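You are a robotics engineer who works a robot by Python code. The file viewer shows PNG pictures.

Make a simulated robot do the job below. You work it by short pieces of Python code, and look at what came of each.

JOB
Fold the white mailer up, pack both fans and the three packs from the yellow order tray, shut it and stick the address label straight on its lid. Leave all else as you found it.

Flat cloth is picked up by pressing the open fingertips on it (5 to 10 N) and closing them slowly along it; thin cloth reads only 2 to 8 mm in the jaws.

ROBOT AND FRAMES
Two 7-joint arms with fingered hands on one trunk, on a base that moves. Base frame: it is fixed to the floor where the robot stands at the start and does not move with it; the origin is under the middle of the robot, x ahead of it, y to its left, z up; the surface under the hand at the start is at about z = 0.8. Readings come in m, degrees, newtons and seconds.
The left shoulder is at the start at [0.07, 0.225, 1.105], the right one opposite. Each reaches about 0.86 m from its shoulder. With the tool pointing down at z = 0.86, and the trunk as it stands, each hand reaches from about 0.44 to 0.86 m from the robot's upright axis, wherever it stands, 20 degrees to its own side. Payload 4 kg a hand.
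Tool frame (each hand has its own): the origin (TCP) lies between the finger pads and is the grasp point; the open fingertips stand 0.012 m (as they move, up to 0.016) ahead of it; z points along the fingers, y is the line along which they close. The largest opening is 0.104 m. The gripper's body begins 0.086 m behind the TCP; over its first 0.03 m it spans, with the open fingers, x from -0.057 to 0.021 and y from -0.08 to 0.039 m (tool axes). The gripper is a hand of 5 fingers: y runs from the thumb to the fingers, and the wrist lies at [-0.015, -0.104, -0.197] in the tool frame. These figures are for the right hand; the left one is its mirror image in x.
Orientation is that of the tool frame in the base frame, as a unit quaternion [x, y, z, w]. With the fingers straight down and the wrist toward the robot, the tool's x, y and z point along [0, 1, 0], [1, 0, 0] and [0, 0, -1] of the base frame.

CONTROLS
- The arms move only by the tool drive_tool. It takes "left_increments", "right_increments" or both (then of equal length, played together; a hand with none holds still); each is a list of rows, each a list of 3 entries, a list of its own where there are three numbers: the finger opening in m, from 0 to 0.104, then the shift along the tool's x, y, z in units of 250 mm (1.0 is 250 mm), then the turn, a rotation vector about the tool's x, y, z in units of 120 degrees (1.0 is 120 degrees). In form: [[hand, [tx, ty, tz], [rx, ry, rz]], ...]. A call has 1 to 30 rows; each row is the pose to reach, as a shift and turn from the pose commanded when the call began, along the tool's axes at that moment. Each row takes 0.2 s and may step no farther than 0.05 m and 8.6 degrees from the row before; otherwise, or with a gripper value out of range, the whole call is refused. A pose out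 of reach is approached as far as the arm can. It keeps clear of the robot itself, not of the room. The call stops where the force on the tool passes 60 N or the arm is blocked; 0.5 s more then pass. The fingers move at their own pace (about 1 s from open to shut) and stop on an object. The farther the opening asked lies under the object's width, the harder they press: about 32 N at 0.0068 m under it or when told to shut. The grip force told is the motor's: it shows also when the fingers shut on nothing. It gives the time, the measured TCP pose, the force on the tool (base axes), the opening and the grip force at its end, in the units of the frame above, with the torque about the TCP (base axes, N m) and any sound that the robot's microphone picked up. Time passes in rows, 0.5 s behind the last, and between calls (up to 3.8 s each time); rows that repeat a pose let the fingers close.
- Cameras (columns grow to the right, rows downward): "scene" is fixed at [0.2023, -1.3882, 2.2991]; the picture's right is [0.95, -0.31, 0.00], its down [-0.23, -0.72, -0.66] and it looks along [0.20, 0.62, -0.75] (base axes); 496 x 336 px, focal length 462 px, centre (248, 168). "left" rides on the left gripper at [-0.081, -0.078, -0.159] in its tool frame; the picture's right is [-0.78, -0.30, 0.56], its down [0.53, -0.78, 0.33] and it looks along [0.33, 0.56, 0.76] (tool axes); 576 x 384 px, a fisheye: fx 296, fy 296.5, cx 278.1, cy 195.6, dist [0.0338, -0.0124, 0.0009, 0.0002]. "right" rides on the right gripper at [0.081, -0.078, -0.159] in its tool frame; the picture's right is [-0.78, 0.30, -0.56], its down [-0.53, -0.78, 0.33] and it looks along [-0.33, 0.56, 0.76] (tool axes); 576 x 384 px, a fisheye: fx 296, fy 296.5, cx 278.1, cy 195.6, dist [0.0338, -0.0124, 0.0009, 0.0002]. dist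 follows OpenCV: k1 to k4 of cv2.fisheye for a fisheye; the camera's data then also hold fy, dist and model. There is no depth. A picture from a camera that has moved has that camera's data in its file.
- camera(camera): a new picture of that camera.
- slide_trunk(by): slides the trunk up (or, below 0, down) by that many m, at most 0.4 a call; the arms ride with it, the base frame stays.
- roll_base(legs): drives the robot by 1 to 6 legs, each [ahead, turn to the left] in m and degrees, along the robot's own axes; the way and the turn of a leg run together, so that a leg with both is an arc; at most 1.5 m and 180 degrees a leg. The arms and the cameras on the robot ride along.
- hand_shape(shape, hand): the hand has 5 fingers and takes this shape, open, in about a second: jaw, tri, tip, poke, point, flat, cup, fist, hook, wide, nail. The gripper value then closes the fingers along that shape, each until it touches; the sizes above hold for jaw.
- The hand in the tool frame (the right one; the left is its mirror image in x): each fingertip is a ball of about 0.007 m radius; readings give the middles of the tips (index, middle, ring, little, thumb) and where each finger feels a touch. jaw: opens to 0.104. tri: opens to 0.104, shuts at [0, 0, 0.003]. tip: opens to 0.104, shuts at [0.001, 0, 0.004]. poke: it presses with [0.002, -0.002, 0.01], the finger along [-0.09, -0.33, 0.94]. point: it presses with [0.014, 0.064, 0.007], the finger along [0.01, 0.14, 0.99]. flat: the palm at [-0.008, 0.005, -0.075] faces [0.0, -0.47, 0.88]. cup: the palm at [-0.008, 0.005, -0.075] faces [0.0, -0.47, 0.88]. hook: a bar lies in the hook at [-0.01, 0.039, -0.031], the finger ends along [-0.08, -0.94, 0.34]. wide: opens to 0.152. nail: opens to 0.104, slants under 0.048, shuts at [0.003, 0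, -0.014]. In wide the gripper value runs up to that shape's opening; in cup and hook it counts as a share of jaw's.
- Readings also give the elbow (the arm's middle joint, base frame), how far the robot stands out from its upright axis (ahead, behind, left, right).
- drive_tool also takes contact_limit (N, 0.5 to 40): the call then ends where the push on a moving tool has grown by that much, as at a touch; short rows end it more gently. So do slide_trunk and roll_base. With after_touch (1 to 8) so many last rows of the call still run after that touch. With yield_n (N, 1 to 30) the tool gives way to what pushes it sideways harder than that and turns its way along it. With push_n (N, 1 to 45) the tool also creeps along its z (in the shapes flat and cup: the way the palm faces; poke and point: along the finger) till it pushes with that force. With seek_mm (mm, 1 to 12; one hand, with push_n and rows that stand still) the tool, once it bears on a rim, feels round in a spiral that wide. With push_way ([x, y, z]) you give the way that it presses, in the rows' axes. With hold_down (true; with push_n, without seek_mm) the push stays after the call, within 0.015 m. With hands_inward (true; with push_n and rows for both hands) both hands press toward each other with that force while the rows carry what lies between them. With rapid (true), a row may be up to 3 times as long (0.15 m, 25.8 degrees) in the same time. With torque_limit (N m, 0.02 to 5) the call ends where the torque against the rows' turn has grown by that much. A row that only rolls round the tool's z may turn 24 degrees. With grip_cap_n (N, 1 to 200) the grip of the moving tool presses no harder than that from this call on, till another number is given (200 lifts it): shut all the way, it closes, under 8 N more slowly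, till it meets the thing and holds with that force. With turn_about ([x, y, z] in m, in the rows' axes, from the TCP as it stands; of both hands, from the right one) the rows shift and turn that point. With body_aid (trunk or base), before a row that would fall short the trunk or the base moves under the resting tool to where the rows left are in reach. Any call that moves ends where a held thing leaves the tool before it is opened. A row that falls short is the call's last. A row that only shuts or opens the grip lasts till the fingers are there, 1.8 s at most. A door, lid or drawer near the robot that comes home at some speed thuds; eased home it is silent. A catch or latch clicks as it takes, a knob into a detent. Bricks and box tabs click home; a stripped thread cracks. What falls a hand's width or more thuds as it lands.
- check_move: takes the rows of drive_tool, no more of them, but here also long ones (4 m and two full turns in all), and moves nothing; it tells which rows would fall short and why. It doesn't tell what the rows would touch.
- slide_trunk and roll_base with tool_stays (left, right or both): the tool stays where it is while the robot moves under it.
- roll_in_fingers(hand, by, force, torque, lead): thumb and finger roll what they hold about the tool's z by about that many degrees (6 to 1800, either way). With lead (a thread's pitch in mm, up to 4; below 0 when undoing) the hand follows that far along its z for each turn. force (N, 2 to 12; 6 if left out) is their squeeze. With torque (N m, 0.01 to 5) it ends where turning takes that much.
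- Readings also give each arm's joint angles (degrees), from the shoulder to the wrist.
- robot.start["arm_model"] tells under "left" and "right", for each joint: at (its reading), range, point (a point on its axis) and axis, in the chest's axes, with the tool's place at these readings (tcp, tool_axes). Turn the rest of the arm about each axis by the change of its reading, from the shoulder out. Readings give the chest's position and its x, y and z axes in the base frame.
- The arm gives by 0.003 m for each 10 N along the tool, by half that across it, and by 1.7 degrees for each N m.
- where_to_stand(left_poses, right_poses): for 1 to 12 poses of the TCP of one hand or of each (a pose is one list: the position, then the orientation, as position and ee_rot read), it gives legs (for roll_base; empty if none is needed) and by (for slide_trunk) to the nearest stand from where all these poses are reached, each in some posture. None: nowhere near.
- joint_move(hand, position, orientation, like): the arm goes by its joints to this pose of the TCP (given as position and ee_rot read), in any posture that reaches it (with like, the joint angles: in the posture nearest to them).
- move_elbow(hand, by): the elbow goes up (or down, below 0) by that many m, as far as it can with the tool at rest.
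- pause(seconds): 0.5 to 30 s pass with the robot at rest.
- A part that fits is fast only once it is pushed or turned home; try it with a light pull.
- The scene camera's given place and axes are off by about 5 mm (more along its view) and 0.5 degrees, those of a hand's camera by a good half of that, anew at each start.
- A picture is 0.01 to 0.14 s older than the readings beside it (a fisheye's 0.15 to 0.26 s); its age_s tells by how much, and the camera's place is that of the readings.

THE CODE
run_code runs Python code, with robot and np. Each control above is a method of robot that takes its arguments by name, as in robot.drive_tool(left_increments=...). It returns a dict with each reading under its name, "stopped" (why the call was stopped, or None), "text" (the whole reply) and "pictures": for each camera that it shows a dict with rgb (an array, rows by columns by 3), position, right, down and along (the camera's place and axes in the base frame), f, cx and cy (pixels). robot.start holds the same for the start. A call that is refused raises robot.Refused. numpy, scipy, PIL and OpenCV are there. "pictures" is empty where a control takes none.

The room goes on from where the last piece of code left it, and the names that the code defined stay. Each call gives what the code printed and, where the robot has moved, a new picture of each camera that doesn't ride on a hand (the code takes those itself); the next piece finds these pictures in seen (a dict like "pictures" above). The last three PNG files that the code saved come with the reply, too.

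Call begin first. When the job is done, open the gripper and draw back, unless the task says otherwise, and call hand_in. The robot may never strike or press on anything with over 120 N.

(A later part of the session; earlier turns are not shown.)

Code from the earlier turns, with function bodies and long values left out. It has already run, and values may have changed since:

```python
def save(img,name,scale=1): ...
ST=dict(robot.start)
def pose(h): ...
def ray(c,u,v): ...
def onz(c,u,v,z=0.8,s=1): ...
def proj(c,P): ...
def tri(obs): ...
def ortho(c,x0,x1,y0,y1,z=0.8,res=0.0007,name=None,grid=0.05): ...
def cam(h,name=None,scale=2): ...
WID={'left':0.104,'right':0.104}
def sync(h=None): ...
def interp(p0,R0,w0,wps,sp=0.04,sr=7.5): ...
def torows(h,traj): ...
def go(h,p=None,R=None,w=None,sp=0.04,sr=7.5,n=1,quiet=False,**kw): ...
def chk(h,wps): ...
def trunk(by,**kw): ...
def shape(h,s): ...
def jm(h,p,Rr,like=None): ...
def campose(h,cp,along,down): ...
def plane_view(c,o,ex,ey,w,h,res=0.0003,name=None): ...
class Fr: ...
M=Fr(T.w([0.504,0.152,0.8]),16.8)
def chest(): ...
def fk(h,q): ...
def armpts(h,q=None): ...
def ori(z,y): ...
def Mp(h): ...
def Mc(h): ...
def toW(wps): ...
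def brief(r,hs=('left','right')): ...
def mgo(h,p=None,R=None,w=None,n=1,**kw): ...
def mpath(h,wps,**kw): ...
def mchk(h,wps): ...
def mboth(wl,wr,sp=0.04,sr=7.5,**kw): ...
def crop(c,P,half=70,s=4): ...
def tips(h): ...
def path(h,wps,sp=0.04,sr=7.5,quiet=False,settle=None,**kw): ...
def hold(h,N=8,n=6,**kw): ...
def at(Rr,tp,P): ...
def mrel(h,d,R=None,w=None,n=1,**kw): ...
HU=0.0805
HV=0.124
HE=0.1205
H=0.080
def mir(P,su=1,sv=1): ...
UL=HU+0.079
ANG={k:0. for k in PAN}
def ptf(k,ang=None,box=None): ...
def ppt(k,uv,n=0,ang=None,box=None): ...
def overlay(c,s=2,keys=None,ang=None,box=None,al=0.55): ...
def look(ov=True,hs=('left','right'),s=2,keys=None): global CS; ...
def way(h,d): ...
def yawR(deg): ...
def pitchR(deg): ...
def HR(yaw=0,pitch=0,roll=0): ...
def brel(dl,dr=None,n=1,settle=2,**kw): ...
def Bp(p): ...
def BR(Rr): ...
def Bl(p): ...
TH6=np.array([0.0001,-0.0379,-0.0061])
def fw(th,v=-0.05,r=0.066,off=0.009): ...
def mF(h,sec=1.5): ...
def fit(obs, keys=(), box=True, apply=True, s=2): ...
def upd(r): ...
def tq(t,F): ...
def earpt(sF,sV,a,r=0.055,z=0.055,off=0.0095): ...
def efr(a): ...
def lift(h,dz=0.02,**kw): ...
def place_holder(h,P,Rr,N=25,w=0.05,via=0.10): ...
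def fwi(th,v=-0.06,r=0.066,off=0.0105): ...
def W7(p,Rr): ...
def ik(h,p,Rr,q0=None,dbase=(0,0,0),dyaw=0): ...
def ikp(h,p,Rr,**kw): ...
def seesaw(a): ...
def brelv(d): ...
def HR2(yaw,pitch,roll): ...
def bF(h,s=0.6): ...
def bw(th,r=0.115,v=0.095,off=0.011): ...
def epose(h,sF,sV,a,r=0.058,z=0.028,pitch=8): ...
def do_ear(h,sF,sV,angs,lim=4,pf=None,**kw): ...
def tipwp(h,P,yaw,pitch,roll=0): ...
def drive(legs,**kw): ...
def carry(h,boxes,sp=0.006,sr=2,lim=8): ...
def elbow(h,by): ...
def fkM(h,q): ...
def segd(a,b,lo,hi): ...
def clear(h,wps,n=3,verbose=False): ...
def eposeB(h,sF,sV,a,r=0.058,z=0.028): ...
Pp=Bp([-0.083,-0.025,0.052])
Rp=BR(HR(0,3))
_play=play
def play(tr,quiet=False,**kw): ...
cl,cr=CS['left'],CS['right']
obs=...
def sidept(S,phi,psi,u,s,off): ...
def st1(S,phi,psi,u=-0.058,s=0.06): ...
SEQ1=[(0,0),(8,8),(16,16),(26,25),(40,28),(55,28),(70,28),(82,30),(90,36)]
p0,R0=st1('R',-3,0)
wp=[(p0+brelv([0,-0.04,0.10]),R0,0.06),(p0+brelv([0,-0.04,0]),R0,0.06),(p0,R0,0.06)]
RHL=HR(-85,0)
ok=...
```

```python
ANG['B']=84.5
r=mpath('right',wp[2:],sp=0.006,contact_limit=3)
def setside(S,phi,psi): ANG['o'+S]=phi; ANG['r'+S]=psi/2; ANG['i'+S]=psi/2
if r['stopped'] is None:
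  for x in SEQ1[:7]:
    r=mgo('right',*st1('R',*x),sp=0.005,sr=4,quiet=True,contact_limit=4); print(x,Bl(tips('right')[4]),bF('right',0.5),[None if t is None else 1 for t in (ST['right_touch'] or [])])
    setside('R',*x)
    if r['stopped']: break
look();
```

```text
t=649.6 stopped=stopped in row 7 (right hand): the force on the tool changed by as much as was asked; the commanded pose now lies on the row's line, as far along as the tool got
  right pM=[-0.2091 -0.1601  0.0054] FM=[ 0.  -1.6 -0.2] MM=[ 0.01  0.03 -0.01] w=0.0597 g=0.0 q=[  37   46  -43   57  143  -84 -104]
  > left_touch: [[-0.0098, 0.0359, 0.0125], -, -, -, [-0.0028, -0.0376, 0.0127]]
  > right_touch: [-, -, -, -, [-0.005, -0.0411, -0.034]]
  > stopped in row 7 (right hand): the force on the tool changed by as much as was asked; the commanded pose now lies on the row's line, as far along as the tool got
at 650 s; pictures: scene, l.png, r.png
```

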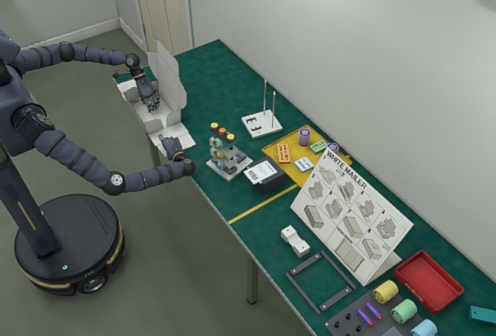

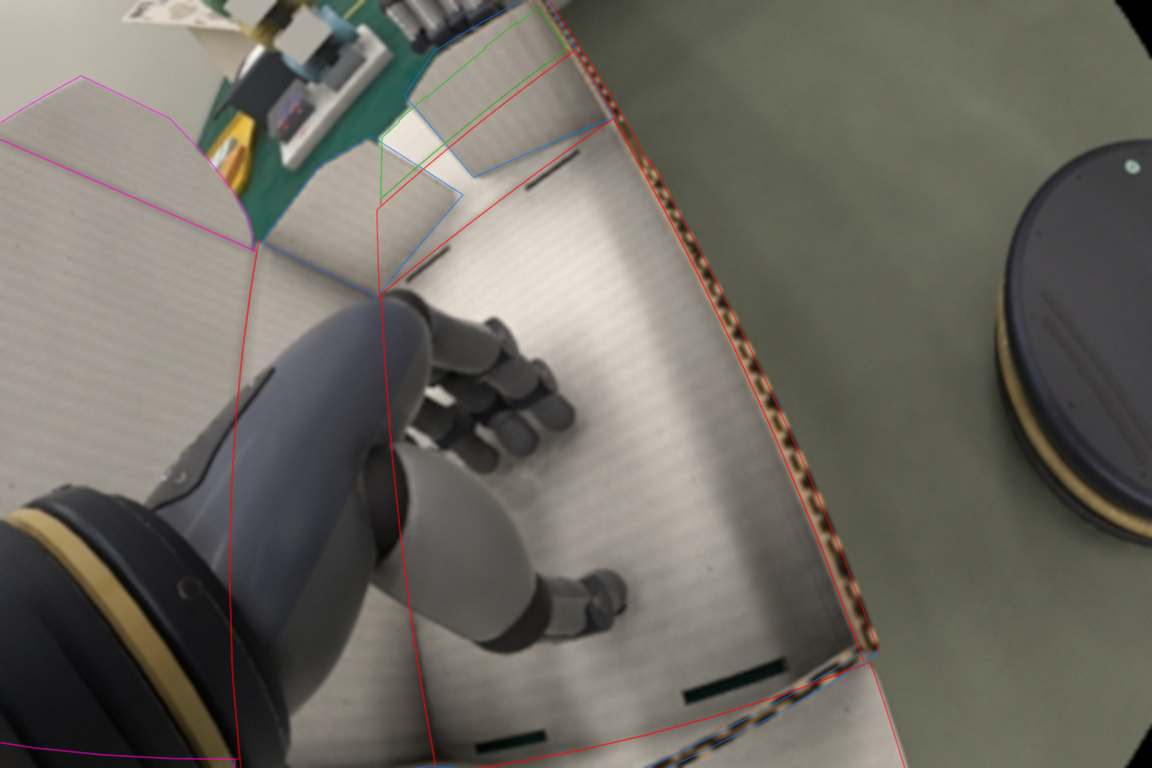

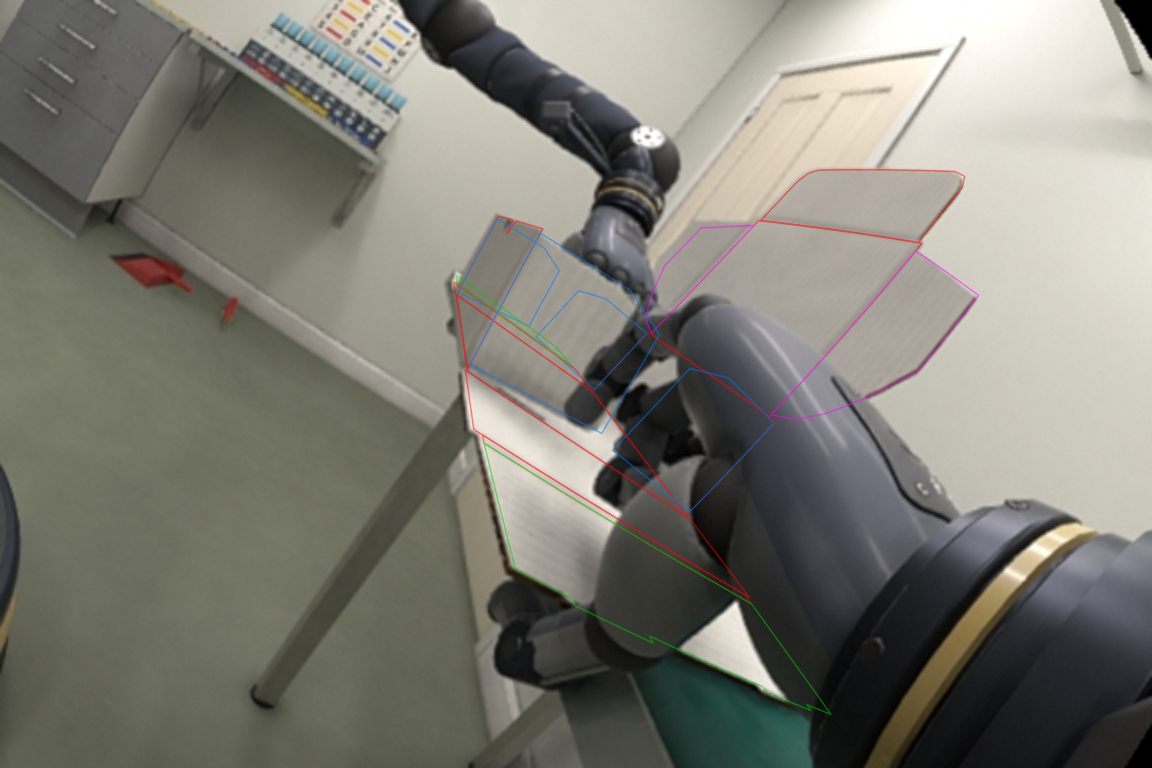

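```python
for x in SEQ1[:7]:
    r=mgo('right',*st1('R',*x,s=0.067),sp=0.005,sr=4,quiet=True,contact_limit=4); print(x,Bl(tips('right')[4]),bF('right',0.5),[None if t is None else 1 for t in (ST['right_touch'] or [])])
    setside('R',*x)
    if r['stopped']: break
look();
```

```text
(0, 0) [-0.0565 -0.2778 -0.0098] [ 0.2 -0.1 -0.2] []
(8, 8) [-0.0577 -0.2782  0.024 ] [ 0.2 -0.2 -0.5] [None, None, None, None, 1]
(16, 16) [-0.0573 -0.2691  0.0544] [ 0.1 -0.4 -0.8] [None, None, None, None, 1]
(26, 25) [-0.0578 -0.2512  0.0869] [-0.6 -0.7 -1.2] [None, None, None, None, 1]
(40, 28) [-0.0577 -0.2256  0.1161] [ 0.1 -0.4 -1. ] [None, None, None, None, 1]
(55, 28) [-0.0571 -0.1896  0.139 ] [ 0.5 -0.6 -1.2] [None, None, None, None, 1]
(70, 28) [-0.0566 -0.1532  0.154 ] [ 0.3 -0.6 -0.4] [None, None, None, None, 1]
at 667 s; pictures: scene, l.png, r.png
```

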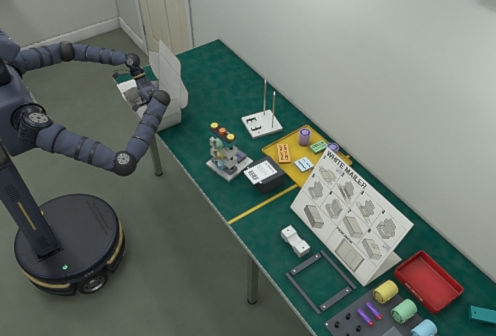

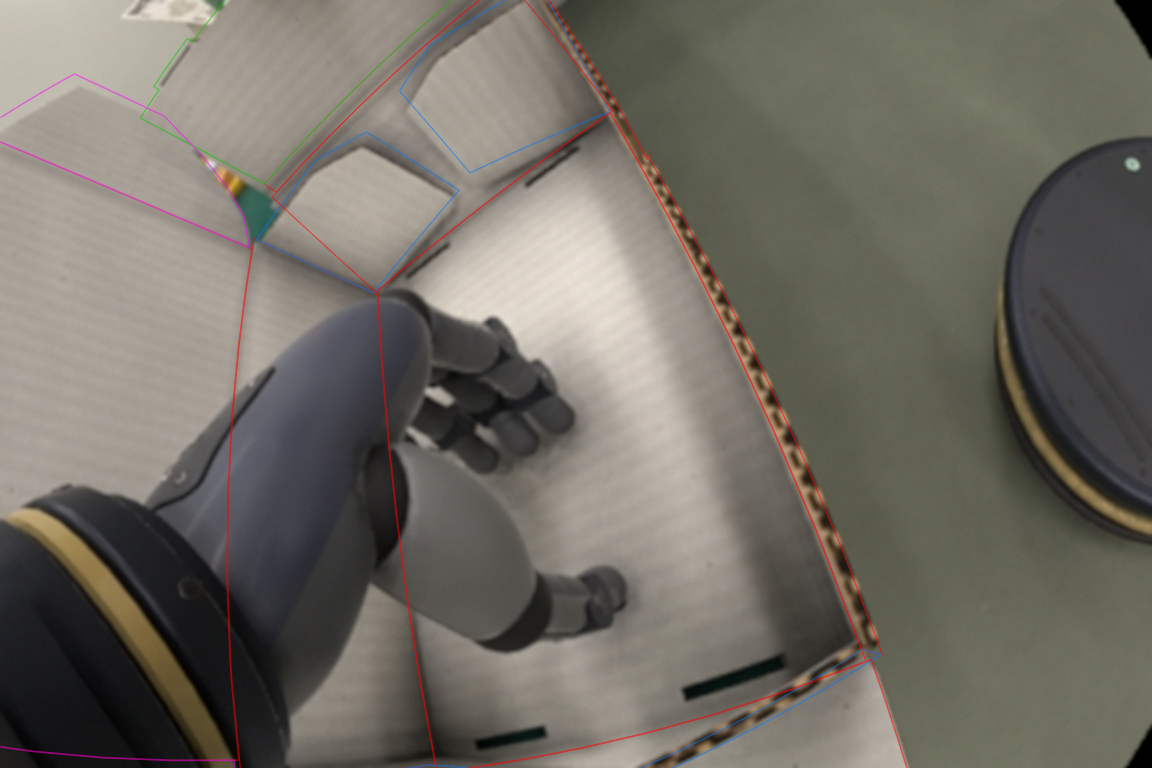

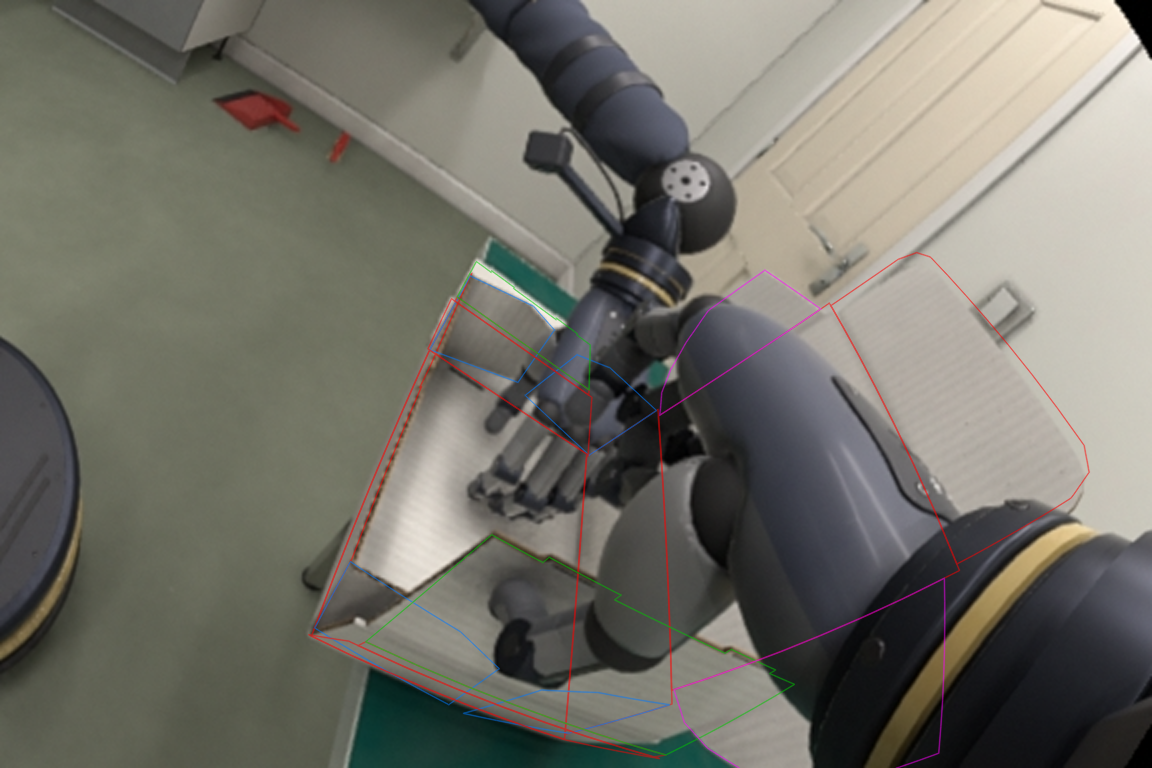

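```python
def st1(S,phi,psi,u=-0.058,s=0.067):
    sg=1 if S=='L' else -1
    Rr=BR(HR(-sg*90,np.interp(phi+psi,[0,30,100,180],[45,45,19,19]))); return at(Rr,TH6,sidept(S,phi,psi,u,s,0.0105)),Rr
for x in [(80,32),(88,38),(90,52),(90,68),(90,82)]:
    r=mgo('right',*st1('R',*x),sp=0.005,sr=4,quiet=True,contact_limit=4); print(x,Bl(tips('right')[4]),bF('right',0.5),[None if t is None else 1 for t in (ST['right_touch'] or [])])
    setside('R',*x)
    if r['stopped']: break
look();
```

```text
(80, 32) [-0.0575 -0.1206  0.1535] [-0.2 -1.  -0.2] [None, None, None, None, 1]
(88, 38) [-0.0562 -0.0941  0.1504] [ 0.2 -2.1  0.5] [None, None, None, None, 1]
(90, 52) [-0.0575 -0.0739  0.1385] [ 0.2 -1.8  0.9] [None, None, None, None, 1]
(90, 68) [-0.0583 -0.0605  0.124 ] [-0.8 -0.7  1.4] [None, None, None, None, 1]
(90, 82) [-0.0574 -0.0542  0.109 ] [0.6 0.  1.8] [None, None, None, None, 1]
at 677 s; pictures: scene, l.png, r.png
```

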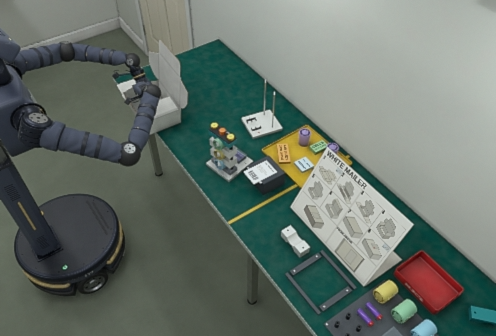

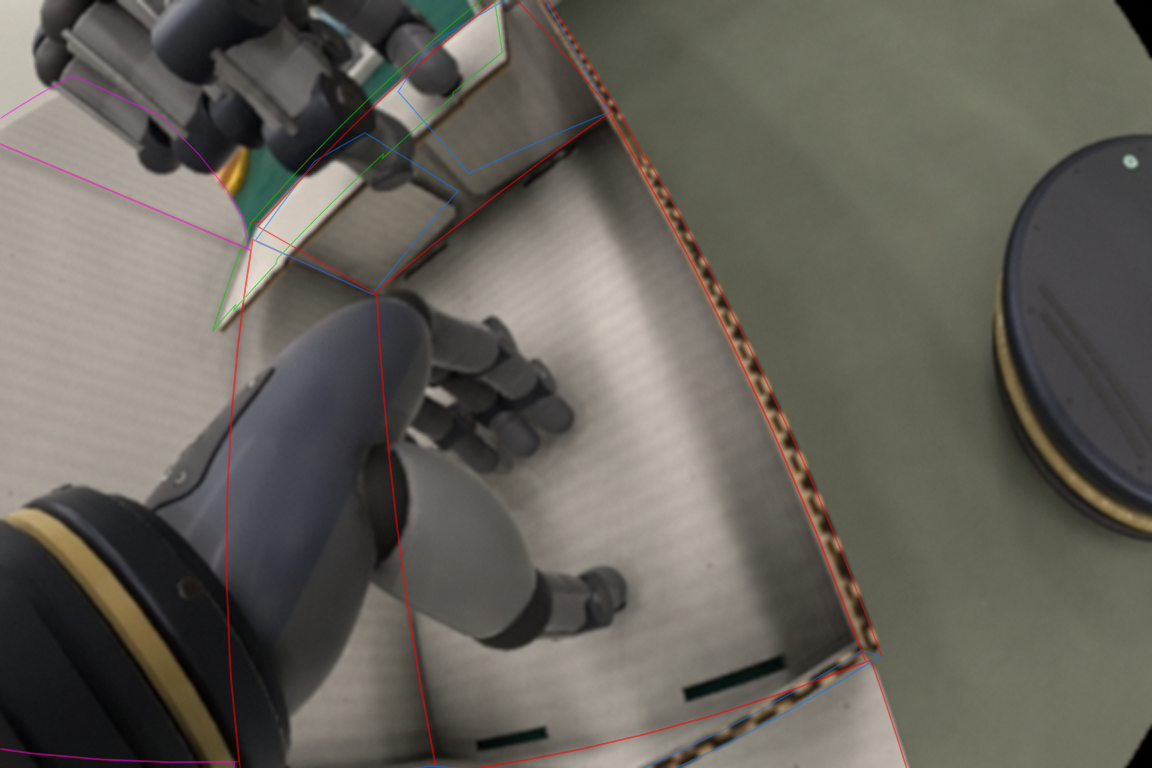

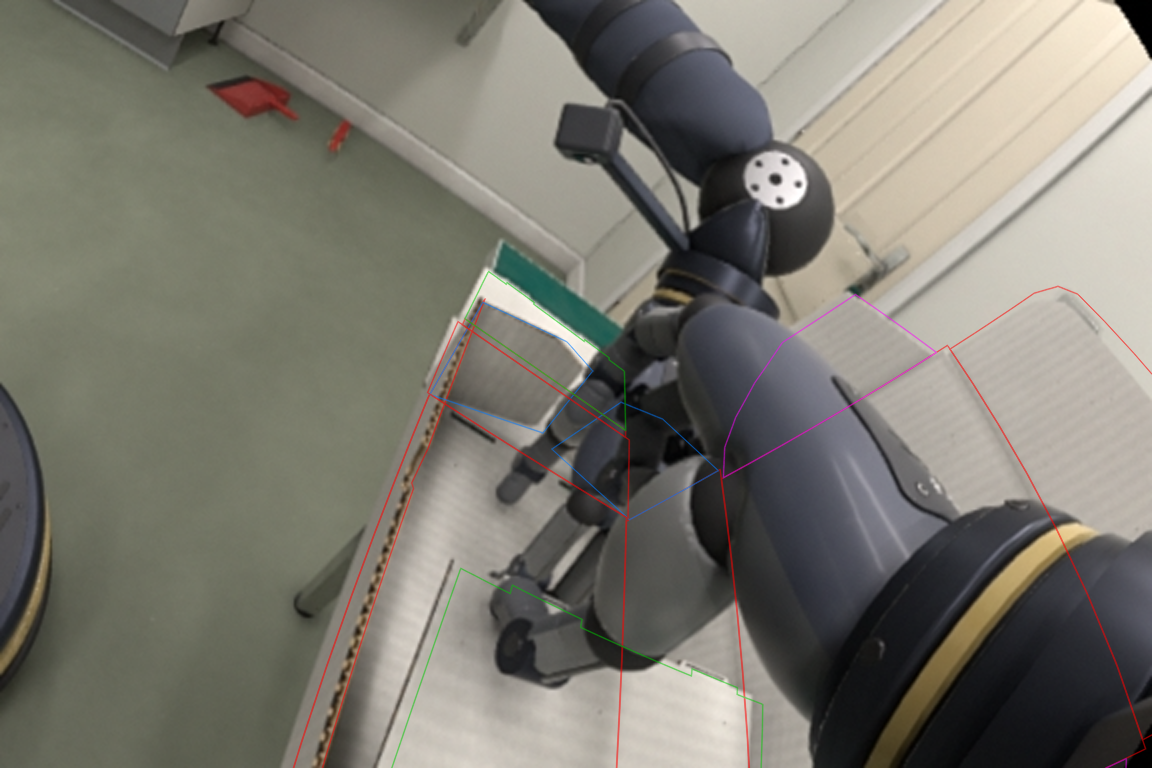

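```python
mpath('right',[(*st1('R',*x),None) for x in[(90,60),(85,45),(72,35),(58,25),(48,15)]],sp=0.008,quiet=True)
print(bF('right'),ST['right_touch'])
mrel('right',brelv([0,-0.02,0.06]),quiet=True)
setside('R',60,30)
look();
```

```text
[ 0.3 -0.2 -0.1] None
at 684 s; pictures: scene, l.png, r.png
```

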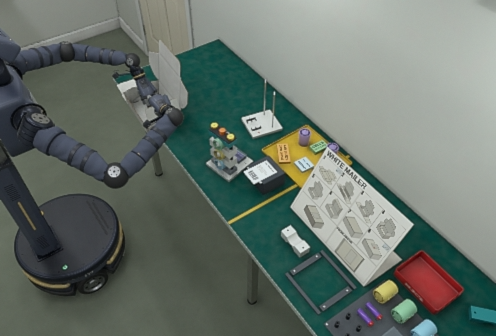

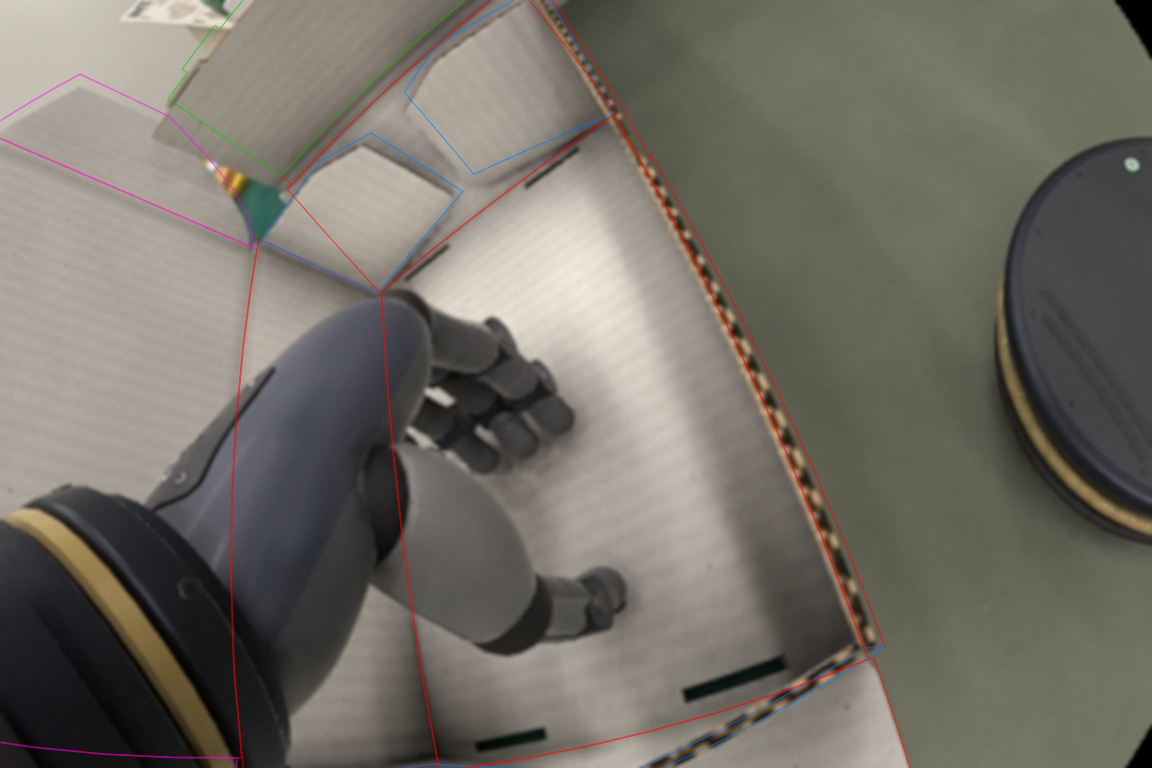

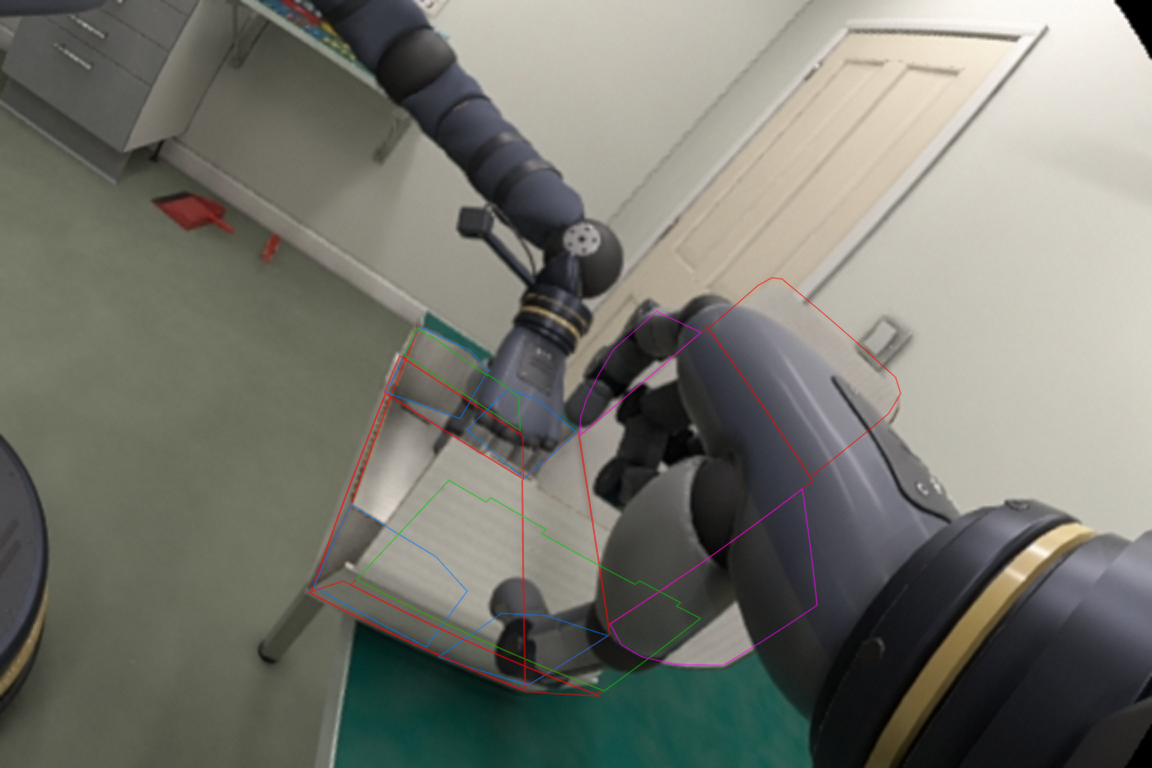

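```python
setside('R',66,40)
shape('right','jaw'); sync('right')
def st2(S,phi,psi,u=-0.012,s=0.055,thumb=None):
    sg=1 if S=='L' else -1
    Fp=Bl(sidept(S,phi,psi,u,s,0.0100)); tot=phi+psi
    tx=np.interp(tot,[90,106,150,175,270],[-0.09,-0.078,-0.022,-0.0108,-0.0108]); tz=np.interp(tot,[90,106,150,180,210,240,270],[0.082,0.085,0.075,0.058,0.046,0.036,0.03])
    Tm=np.array([u,sg*(HV-tx),tz]); d=Fp-Tm; L_=np.linalg.norm(d); pitch=np.degrees(np.arcsin(d[2]/L_))
    Rr=HR(-sg*90,pitch); p=(Fp+Tm)/2-Rr.apply([0,0,0.0035])
    return Bp(p),BR(Rr),float(np.clip(L_-0.015,0,0.104))
def seqrows(h,f,seq,n=3):
    out=[]; wl=WID[h]
    for a,b in zip(seq[:-1],seq[1:]):
        for t in np.linspace(0,1,n+1)[1:]:
            p,Rr,w=f(*(np.array(a)*(1-t)+np.array(b)*t))
            if abs(w-wl)>=0.0031: wl=w
            out.append((p,Rr,wl))
    return out
SEQ2=[(58,34),(70,42),(82,50),(90,62),(90,76),(90,90),(90,105),(90,120),(90,135),(90,150),(90,162),(90,172),(90,180)]
for x in SEQ2: p,Rr,w=st2('R',*x); print(x,Bl(p),round(w,3),Rr.as_matrix()[2,1].round(2))
p0,R0,w0=st2('R',*SEQ2[0])
wp=[(p0+brelv([0,-0.02,0.03]),R0,w0),(p0,R0,w0)]
if mchk('right',wp+[st2('R',*x) for x in SEQ2[1:]]) and clear('right',wp+[st2('R',*x) for x in SEQ2[1:]])>0.02:
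    mpath('right',wp[:1],quiet=True,grip_cap_n=12); mpath('right',wp[1:],sp=0.008,quiet=True,contact_limit=4)
    for a,b in zip(SEQ2[:7],SEQ2[1:8]):
        r=mpath('right',seqrows('right',lambda ph,ps:st2('R',ph,ps),[a,b]),sp=0.006,sr=4,quiet=True,contact_limit=6)
        print(b,bF('right',0.5),ST['right_width'],ST['right_finger_force'],[None if t is None else 1 for t in (ST['right_touch'] or [])]); setside('R',*b)
        if r['stopped']: break
    look();
```

```text
right jaw [[0.006, 0.0582, 0.0024], [-0.0107, 0.0563, 0.0035], [-0.0295, 0.0513, 0.0015], [-0.043, 0.0434, -0.0133], [0.0001, -0.059, 0.0019]] 0.0936
(58, 34) [-0.012  -0.1974  0.1096] 0.047 0.81
(70, 42) [-0.012  -0.1696  0.1141] 0.063 0.72
(82, 50) [-0.012  -0.1385  0.1103] 0.072 0.66
(90, 62) [-0.012  -0.1126  0.1014] 0.07 0.58
(90, 76) [-0.012  -0.1054  0.0915] 0.069 0.54
(90, 90) [-0.012  -0.1008  0.0808] 0.067 0.48
(90, 105) [-0.012  -0.0997  0.0703] 0.064 0.38
(90, 120) [-0.012  -0.1006  0.0598] 0.058 0.29
(90, 135) [-0.012  -0.1034  0.0505] 0.05 0.18
(90, 150) [-0.012  -0.1078  0.0421] 0.04 0.1
(90, 162) [-0.012  -0.1122  0.0372] 0.03 0.01
(90, 172) [-0.012  -0.1164  0.0339] 0.021 -0.06
(90, 180) [-0.012  -0.12    0.0319] 0.014 -0.11
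right every row is in reach
right clearance {'tower': (np.float64(0.019), array([-0.16, -0.14,  0.14])), 'rod1': (np.float64(0.382), array([-0.16, -0.14,  0.14])), 'rod2': (np.float64(0.367), array([-0.16, -0.14,  0.14]))}
at 685 s; pictures: scene
```

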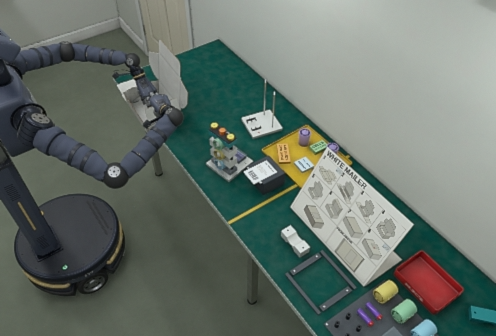

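```python
def st2(S,phi,psi,u=-0.012,s=0.055,dz=0):
    sg=1 if S=='L' else -1
    Fp=Bl(sidept(S,phi,psi,u,s,0.0100)); tot=phi+psi
    tx=np.interp(tot,[90,106,150,175,270],[-0.105,-0.085,-0.024,-0.0108,-0.0108]); tz=np.interp(tot,[90,106,150,180,210,240,270],[0.105,0.102,0.082,0.058,0.046,0.035,0.027])
    Tm=np.array([u,sg*(HV-tx),tz]); d=Fp-Tm; L_=np.linalg.norm(d); pitch=np.degrees(np.arcsin(d[2]/L_))
    Rr=HR(-sg*90,pitch); p=(Fp+Tm)/2-Rr.apply([0,0,0.0035])
    return Bp(p),BR(Rr),float(np.clip(L_-0.015,0,0.104))
def runseq(h,S,seq,lim=6):
    for a,b in zip(seq[:-1],seq[1:]):
        r=mpath(h,seqrows(h,lambda ph,ps:st2(S,ph,ps),[a,b]),sp=0.006,sr=4,quiet=True,contact_limit=lim)
        snd=[l for l in r['text'].split('\n') if 'sound' in l or 'click' in l]
        print(b,bF(h,0.5),ST[h+'_width'],ST[h+'_finger_force'],[None if t is None else 1 for t in (ST[h+'_touch'] or [])],snd); setside(S,*b)
        if r['stopped']: return False
    return True
p0,R0,w0=st2('R',*SEQ2[0])
wp=[(p0+brelv([0,-0.015,0.03]),R0,w0),(p0,R0,w0)]
if mchk('right',wp+[st2('R',*x) for x in SEQ2[1:]]) and clear('right',wp+[st2('R',*x) for x in SEQ2[1:]])>0.02:
    mpath('right',wp[:1],quiet=True,grip_cap_n=12); mpath('right',wp[1:],sp=0.008,quiet=True,contact_limit=4)
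    runseq('right','R',SEQ2[:8])
    look();
```

```text
right every row is in reach
right clearance {'tower': (np.float64(0.03), array([-0.16, -0.12,  0.12])), 'rod1': (np.float64(0.382), array([-0.16, -0.13,  0.14])), 'rod2': (np.float64(0.368), array([-0.16, -0.09,  0.12]))}
(70, 42) [ 0.3 -0.   0.1] 0.057 0.1 [] []
  dev right [0.0036 0.0003 0.0024] 0.7 deg
(82, 50) [-0.4 -0.3  0.3] 0.0653 0.2 [1, None, None, None, None] []
(90, 62) [-0.3 -0.9  0.4] 0.0653 0.1 [None, 1, None, None, None] []
(90, 76) [-0.1  0.2  1.6] 0.0659 0.1 [None, 1, None, None, None] []
(90, 90) [ 0.6 -0.8  1.9] 0.0653 0.0 [None, 1, None, None, None] []
(90, 105) [-0.2 -0.1  1.7] 0.0659 0.0 [None, 1, None, None, None] []
(90, 120) [ 0.1 -1.7  2.7] 0.0565 1.0 [1, 1, None, None, 1] []
at 703 s; pictures: scene, l.png, r.png
```

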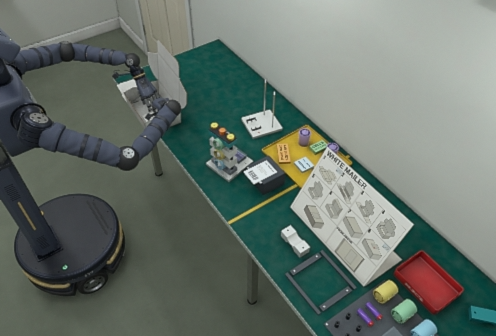

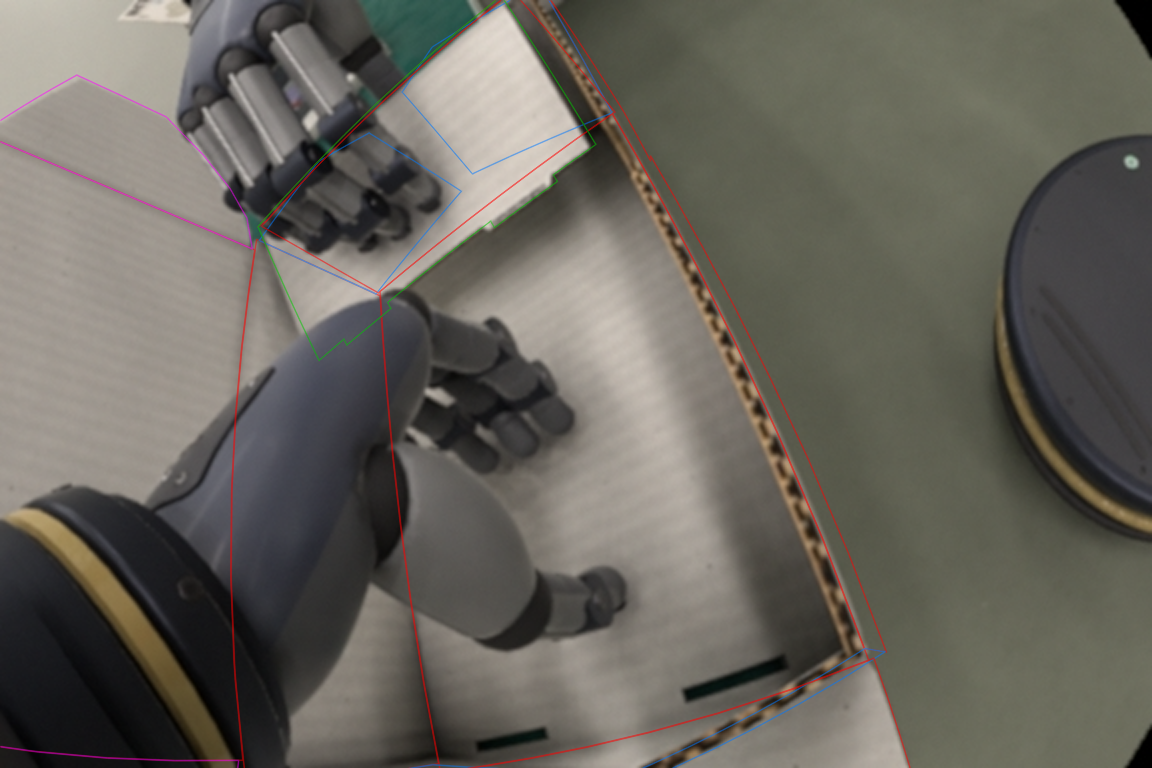

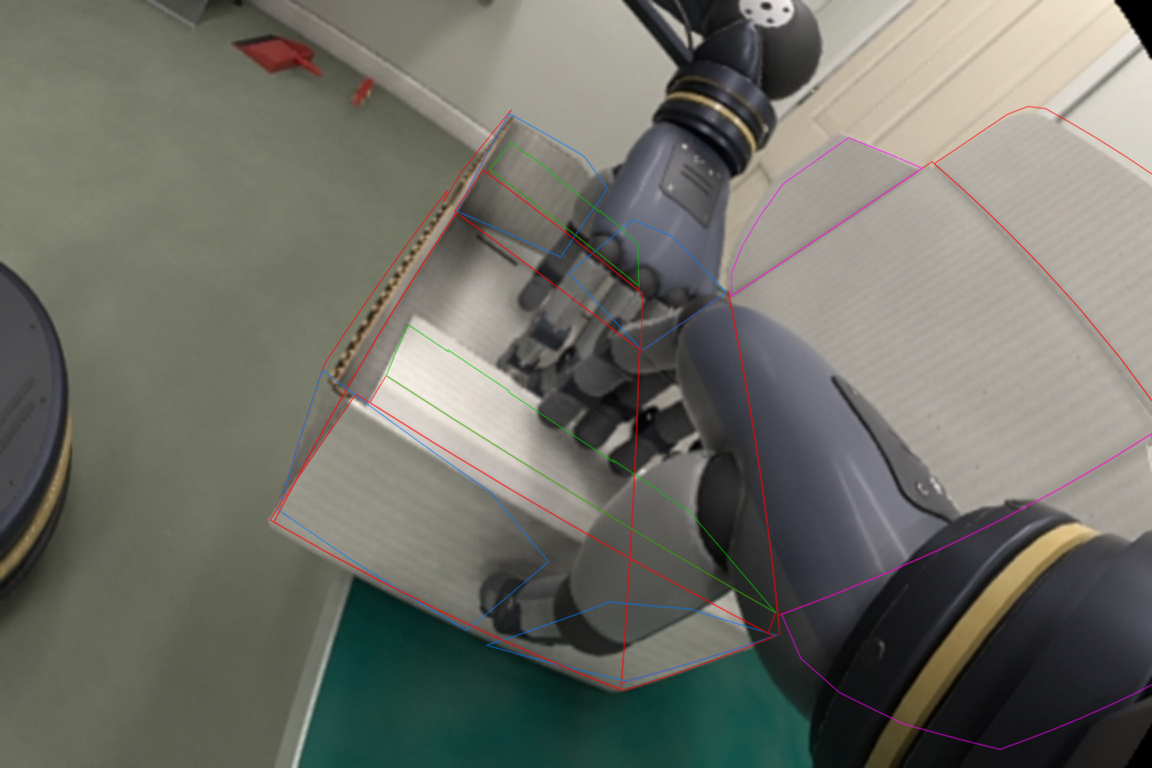

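```python
ANG['F']=85
runseq('right','R',SEQ2[7:])
look();
```

```text
dev right [ 0.0022 -0.0004  0.0042] 0.3 deg
(90, 135) [-0.1 -0.9  3.7] 0.0495 1.2 [1, None, 1, None, 1] []
  dev right [0.0026 0.0003 0.0032] 0.3 deg
(90, 150) [-0.3 -3.   2.9] 0.0374 2.9 [1, None, 1, None, 1] []
(90, 162) [-1.  -4.6  2.8] 0.031 4.0 [1, None, 1, None, 1] []
  dev right [ 0.0031 -0.0035  0.0027] 0.2 deg
(90, 172) [-0.1 -4.7  4.6] 0.0253 3.2 [1, None, 1, None, 1] []
  dev right [ 0.0031 -0.0004  0.0041] 0.5 deg
(90, 180) [-0.2 -1.6  3.9] 0.0193 12.1 [1, 1, 1, None, 1] []
at 711 s; pictures: scene, l.png, r.png
```

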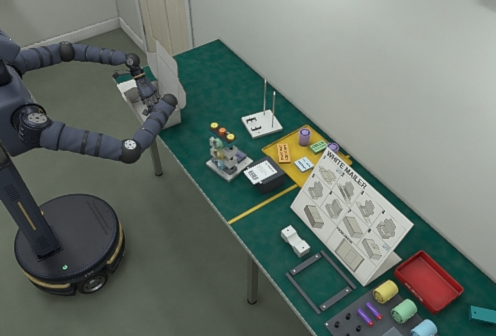

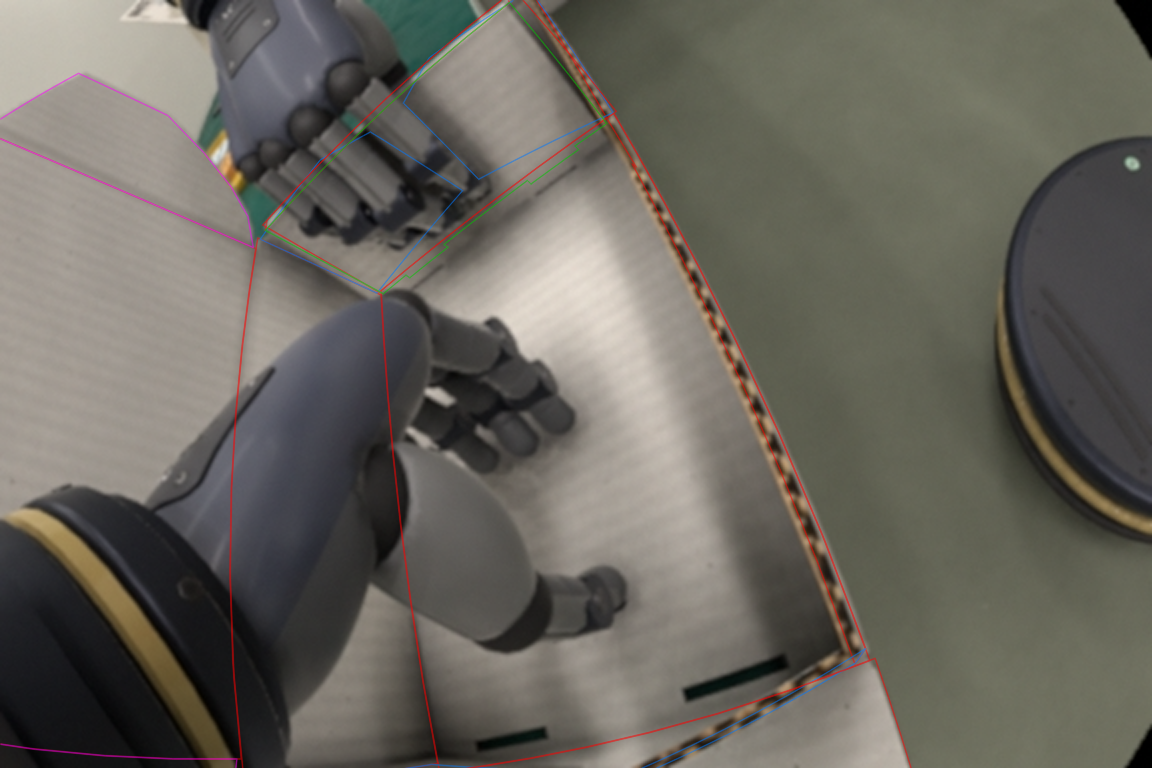

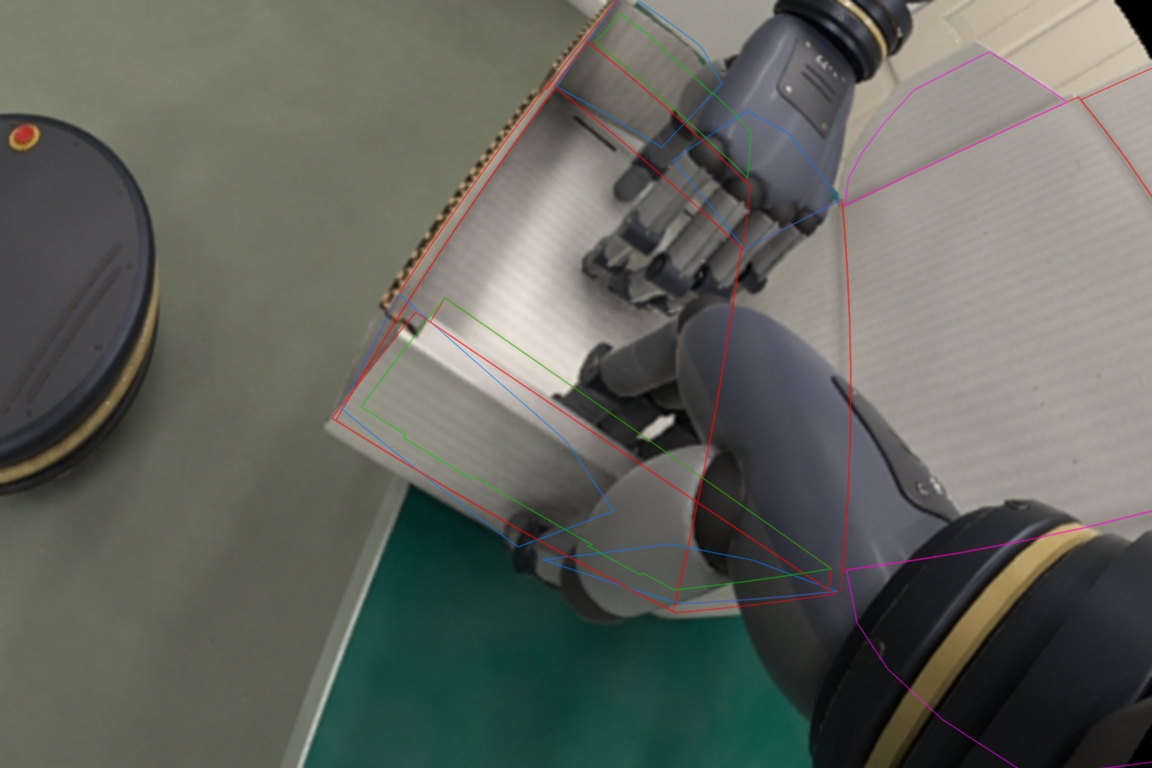

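```python
def show(r,h):
    print(r['stopped'],bF(h,0.5),ST[h+'_width'],ST[h+'_finger_force'],[l for l in r['text'].split('\n') if not l.startswith(('time_s','left','right','trunk','robot x','stands','chest'))])
r=mrel('right',[0,0,0.002],quiet=True); show(r,'right')
ims=[]
for cap in (18,25,32):
    r=mgo('right',w=0.0,n=5,grip_cap_n=cap,quiet=True); show(r,'right')
    c=cam('left'); ims.append(crop(c,M.w(Bp([0,-0.115,0.02])),70,4))
    if ST['right_width']<0.012: break
save(np.hstack(ims),'a.png')
```

```text
dev right [ 0.0032 -0.0006  0.0024] 0.5 deg
None [ 0.5 -2.5  0.6] 0.0188 12.4 []
None [-1.1 -6.6  0.2] 0.0132 18.1 []
None [-0.1 -6.6  0.8] 0.0107 24.8 []
at 717 s; pictures: scene, a.png
```

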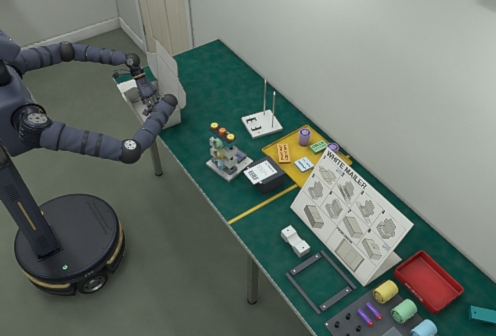

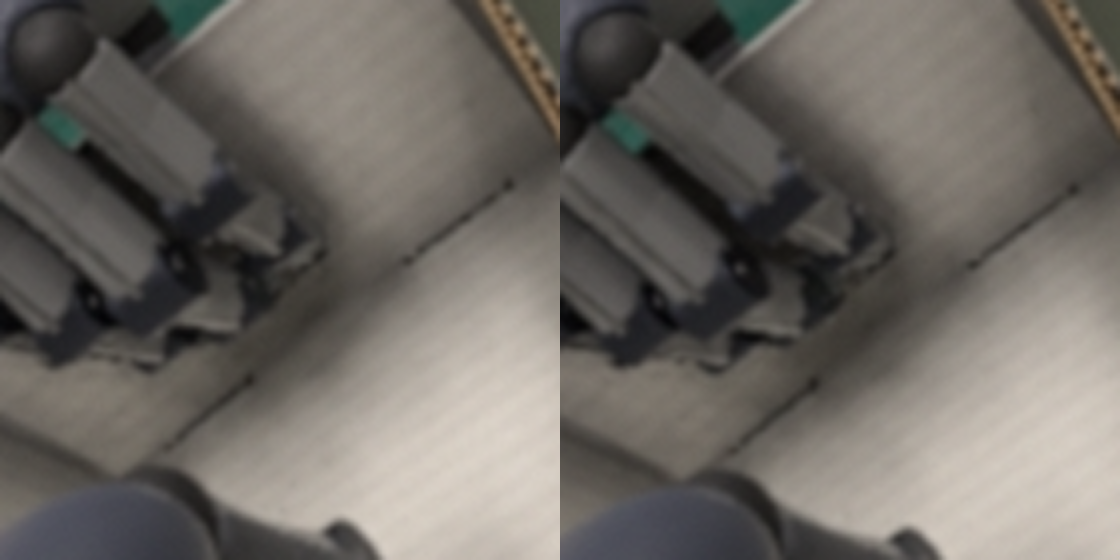

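```python
print([k for k in ST if 'sound' in k], ST.get('sound'))
LOG=[]
def upd(r):
    for h in('left','right'): ST[h+'_touch']=None
    for k,v in r.items():
        if k not in('pictures',): ST[k]=v
    known=('time_s','left_','right_','trunk travel','robot x','stands out','chest ','left joints allow','right joints allow','stopped in row','left hand out','right hand out')
    for l in r.get('text','').split('\n'):
        if not l.startswith(known) and l.strip(): print('   !!',l)
    return r
r=mgo('right',w=0.04,n=4); 
mrel('right',[0,0,0.10],sp=0.02,quiet=True)
look();
save(crop(CS['left'],M.w(Bp([0,-0.115,0.03])),110,4),'a.png')
```

```text
[] None
t=719.7 stopped=None
  right pM=[-0.1546 -0.0431  0.0335] FM=[ 0.  -0.2  0.6] MM=[-0.02 -0.02  0.03] w=0.0399 g=0.0 q=[ 66  38 -70  76 100 -68 -56]
  > left_mean force: [-0.31, 0.9, 25.09]
  > left_touch: [[-0.0102, 0.0339, 0.0123], [0.0067, 0.0309, 0.0118], -, -, [-0.0039, -0.0363, 0.012]]
  > right_mean force: [0.16, -0.55, 0.46]
at 722 s; pictures: scene, l.png, r.png, a.png
```

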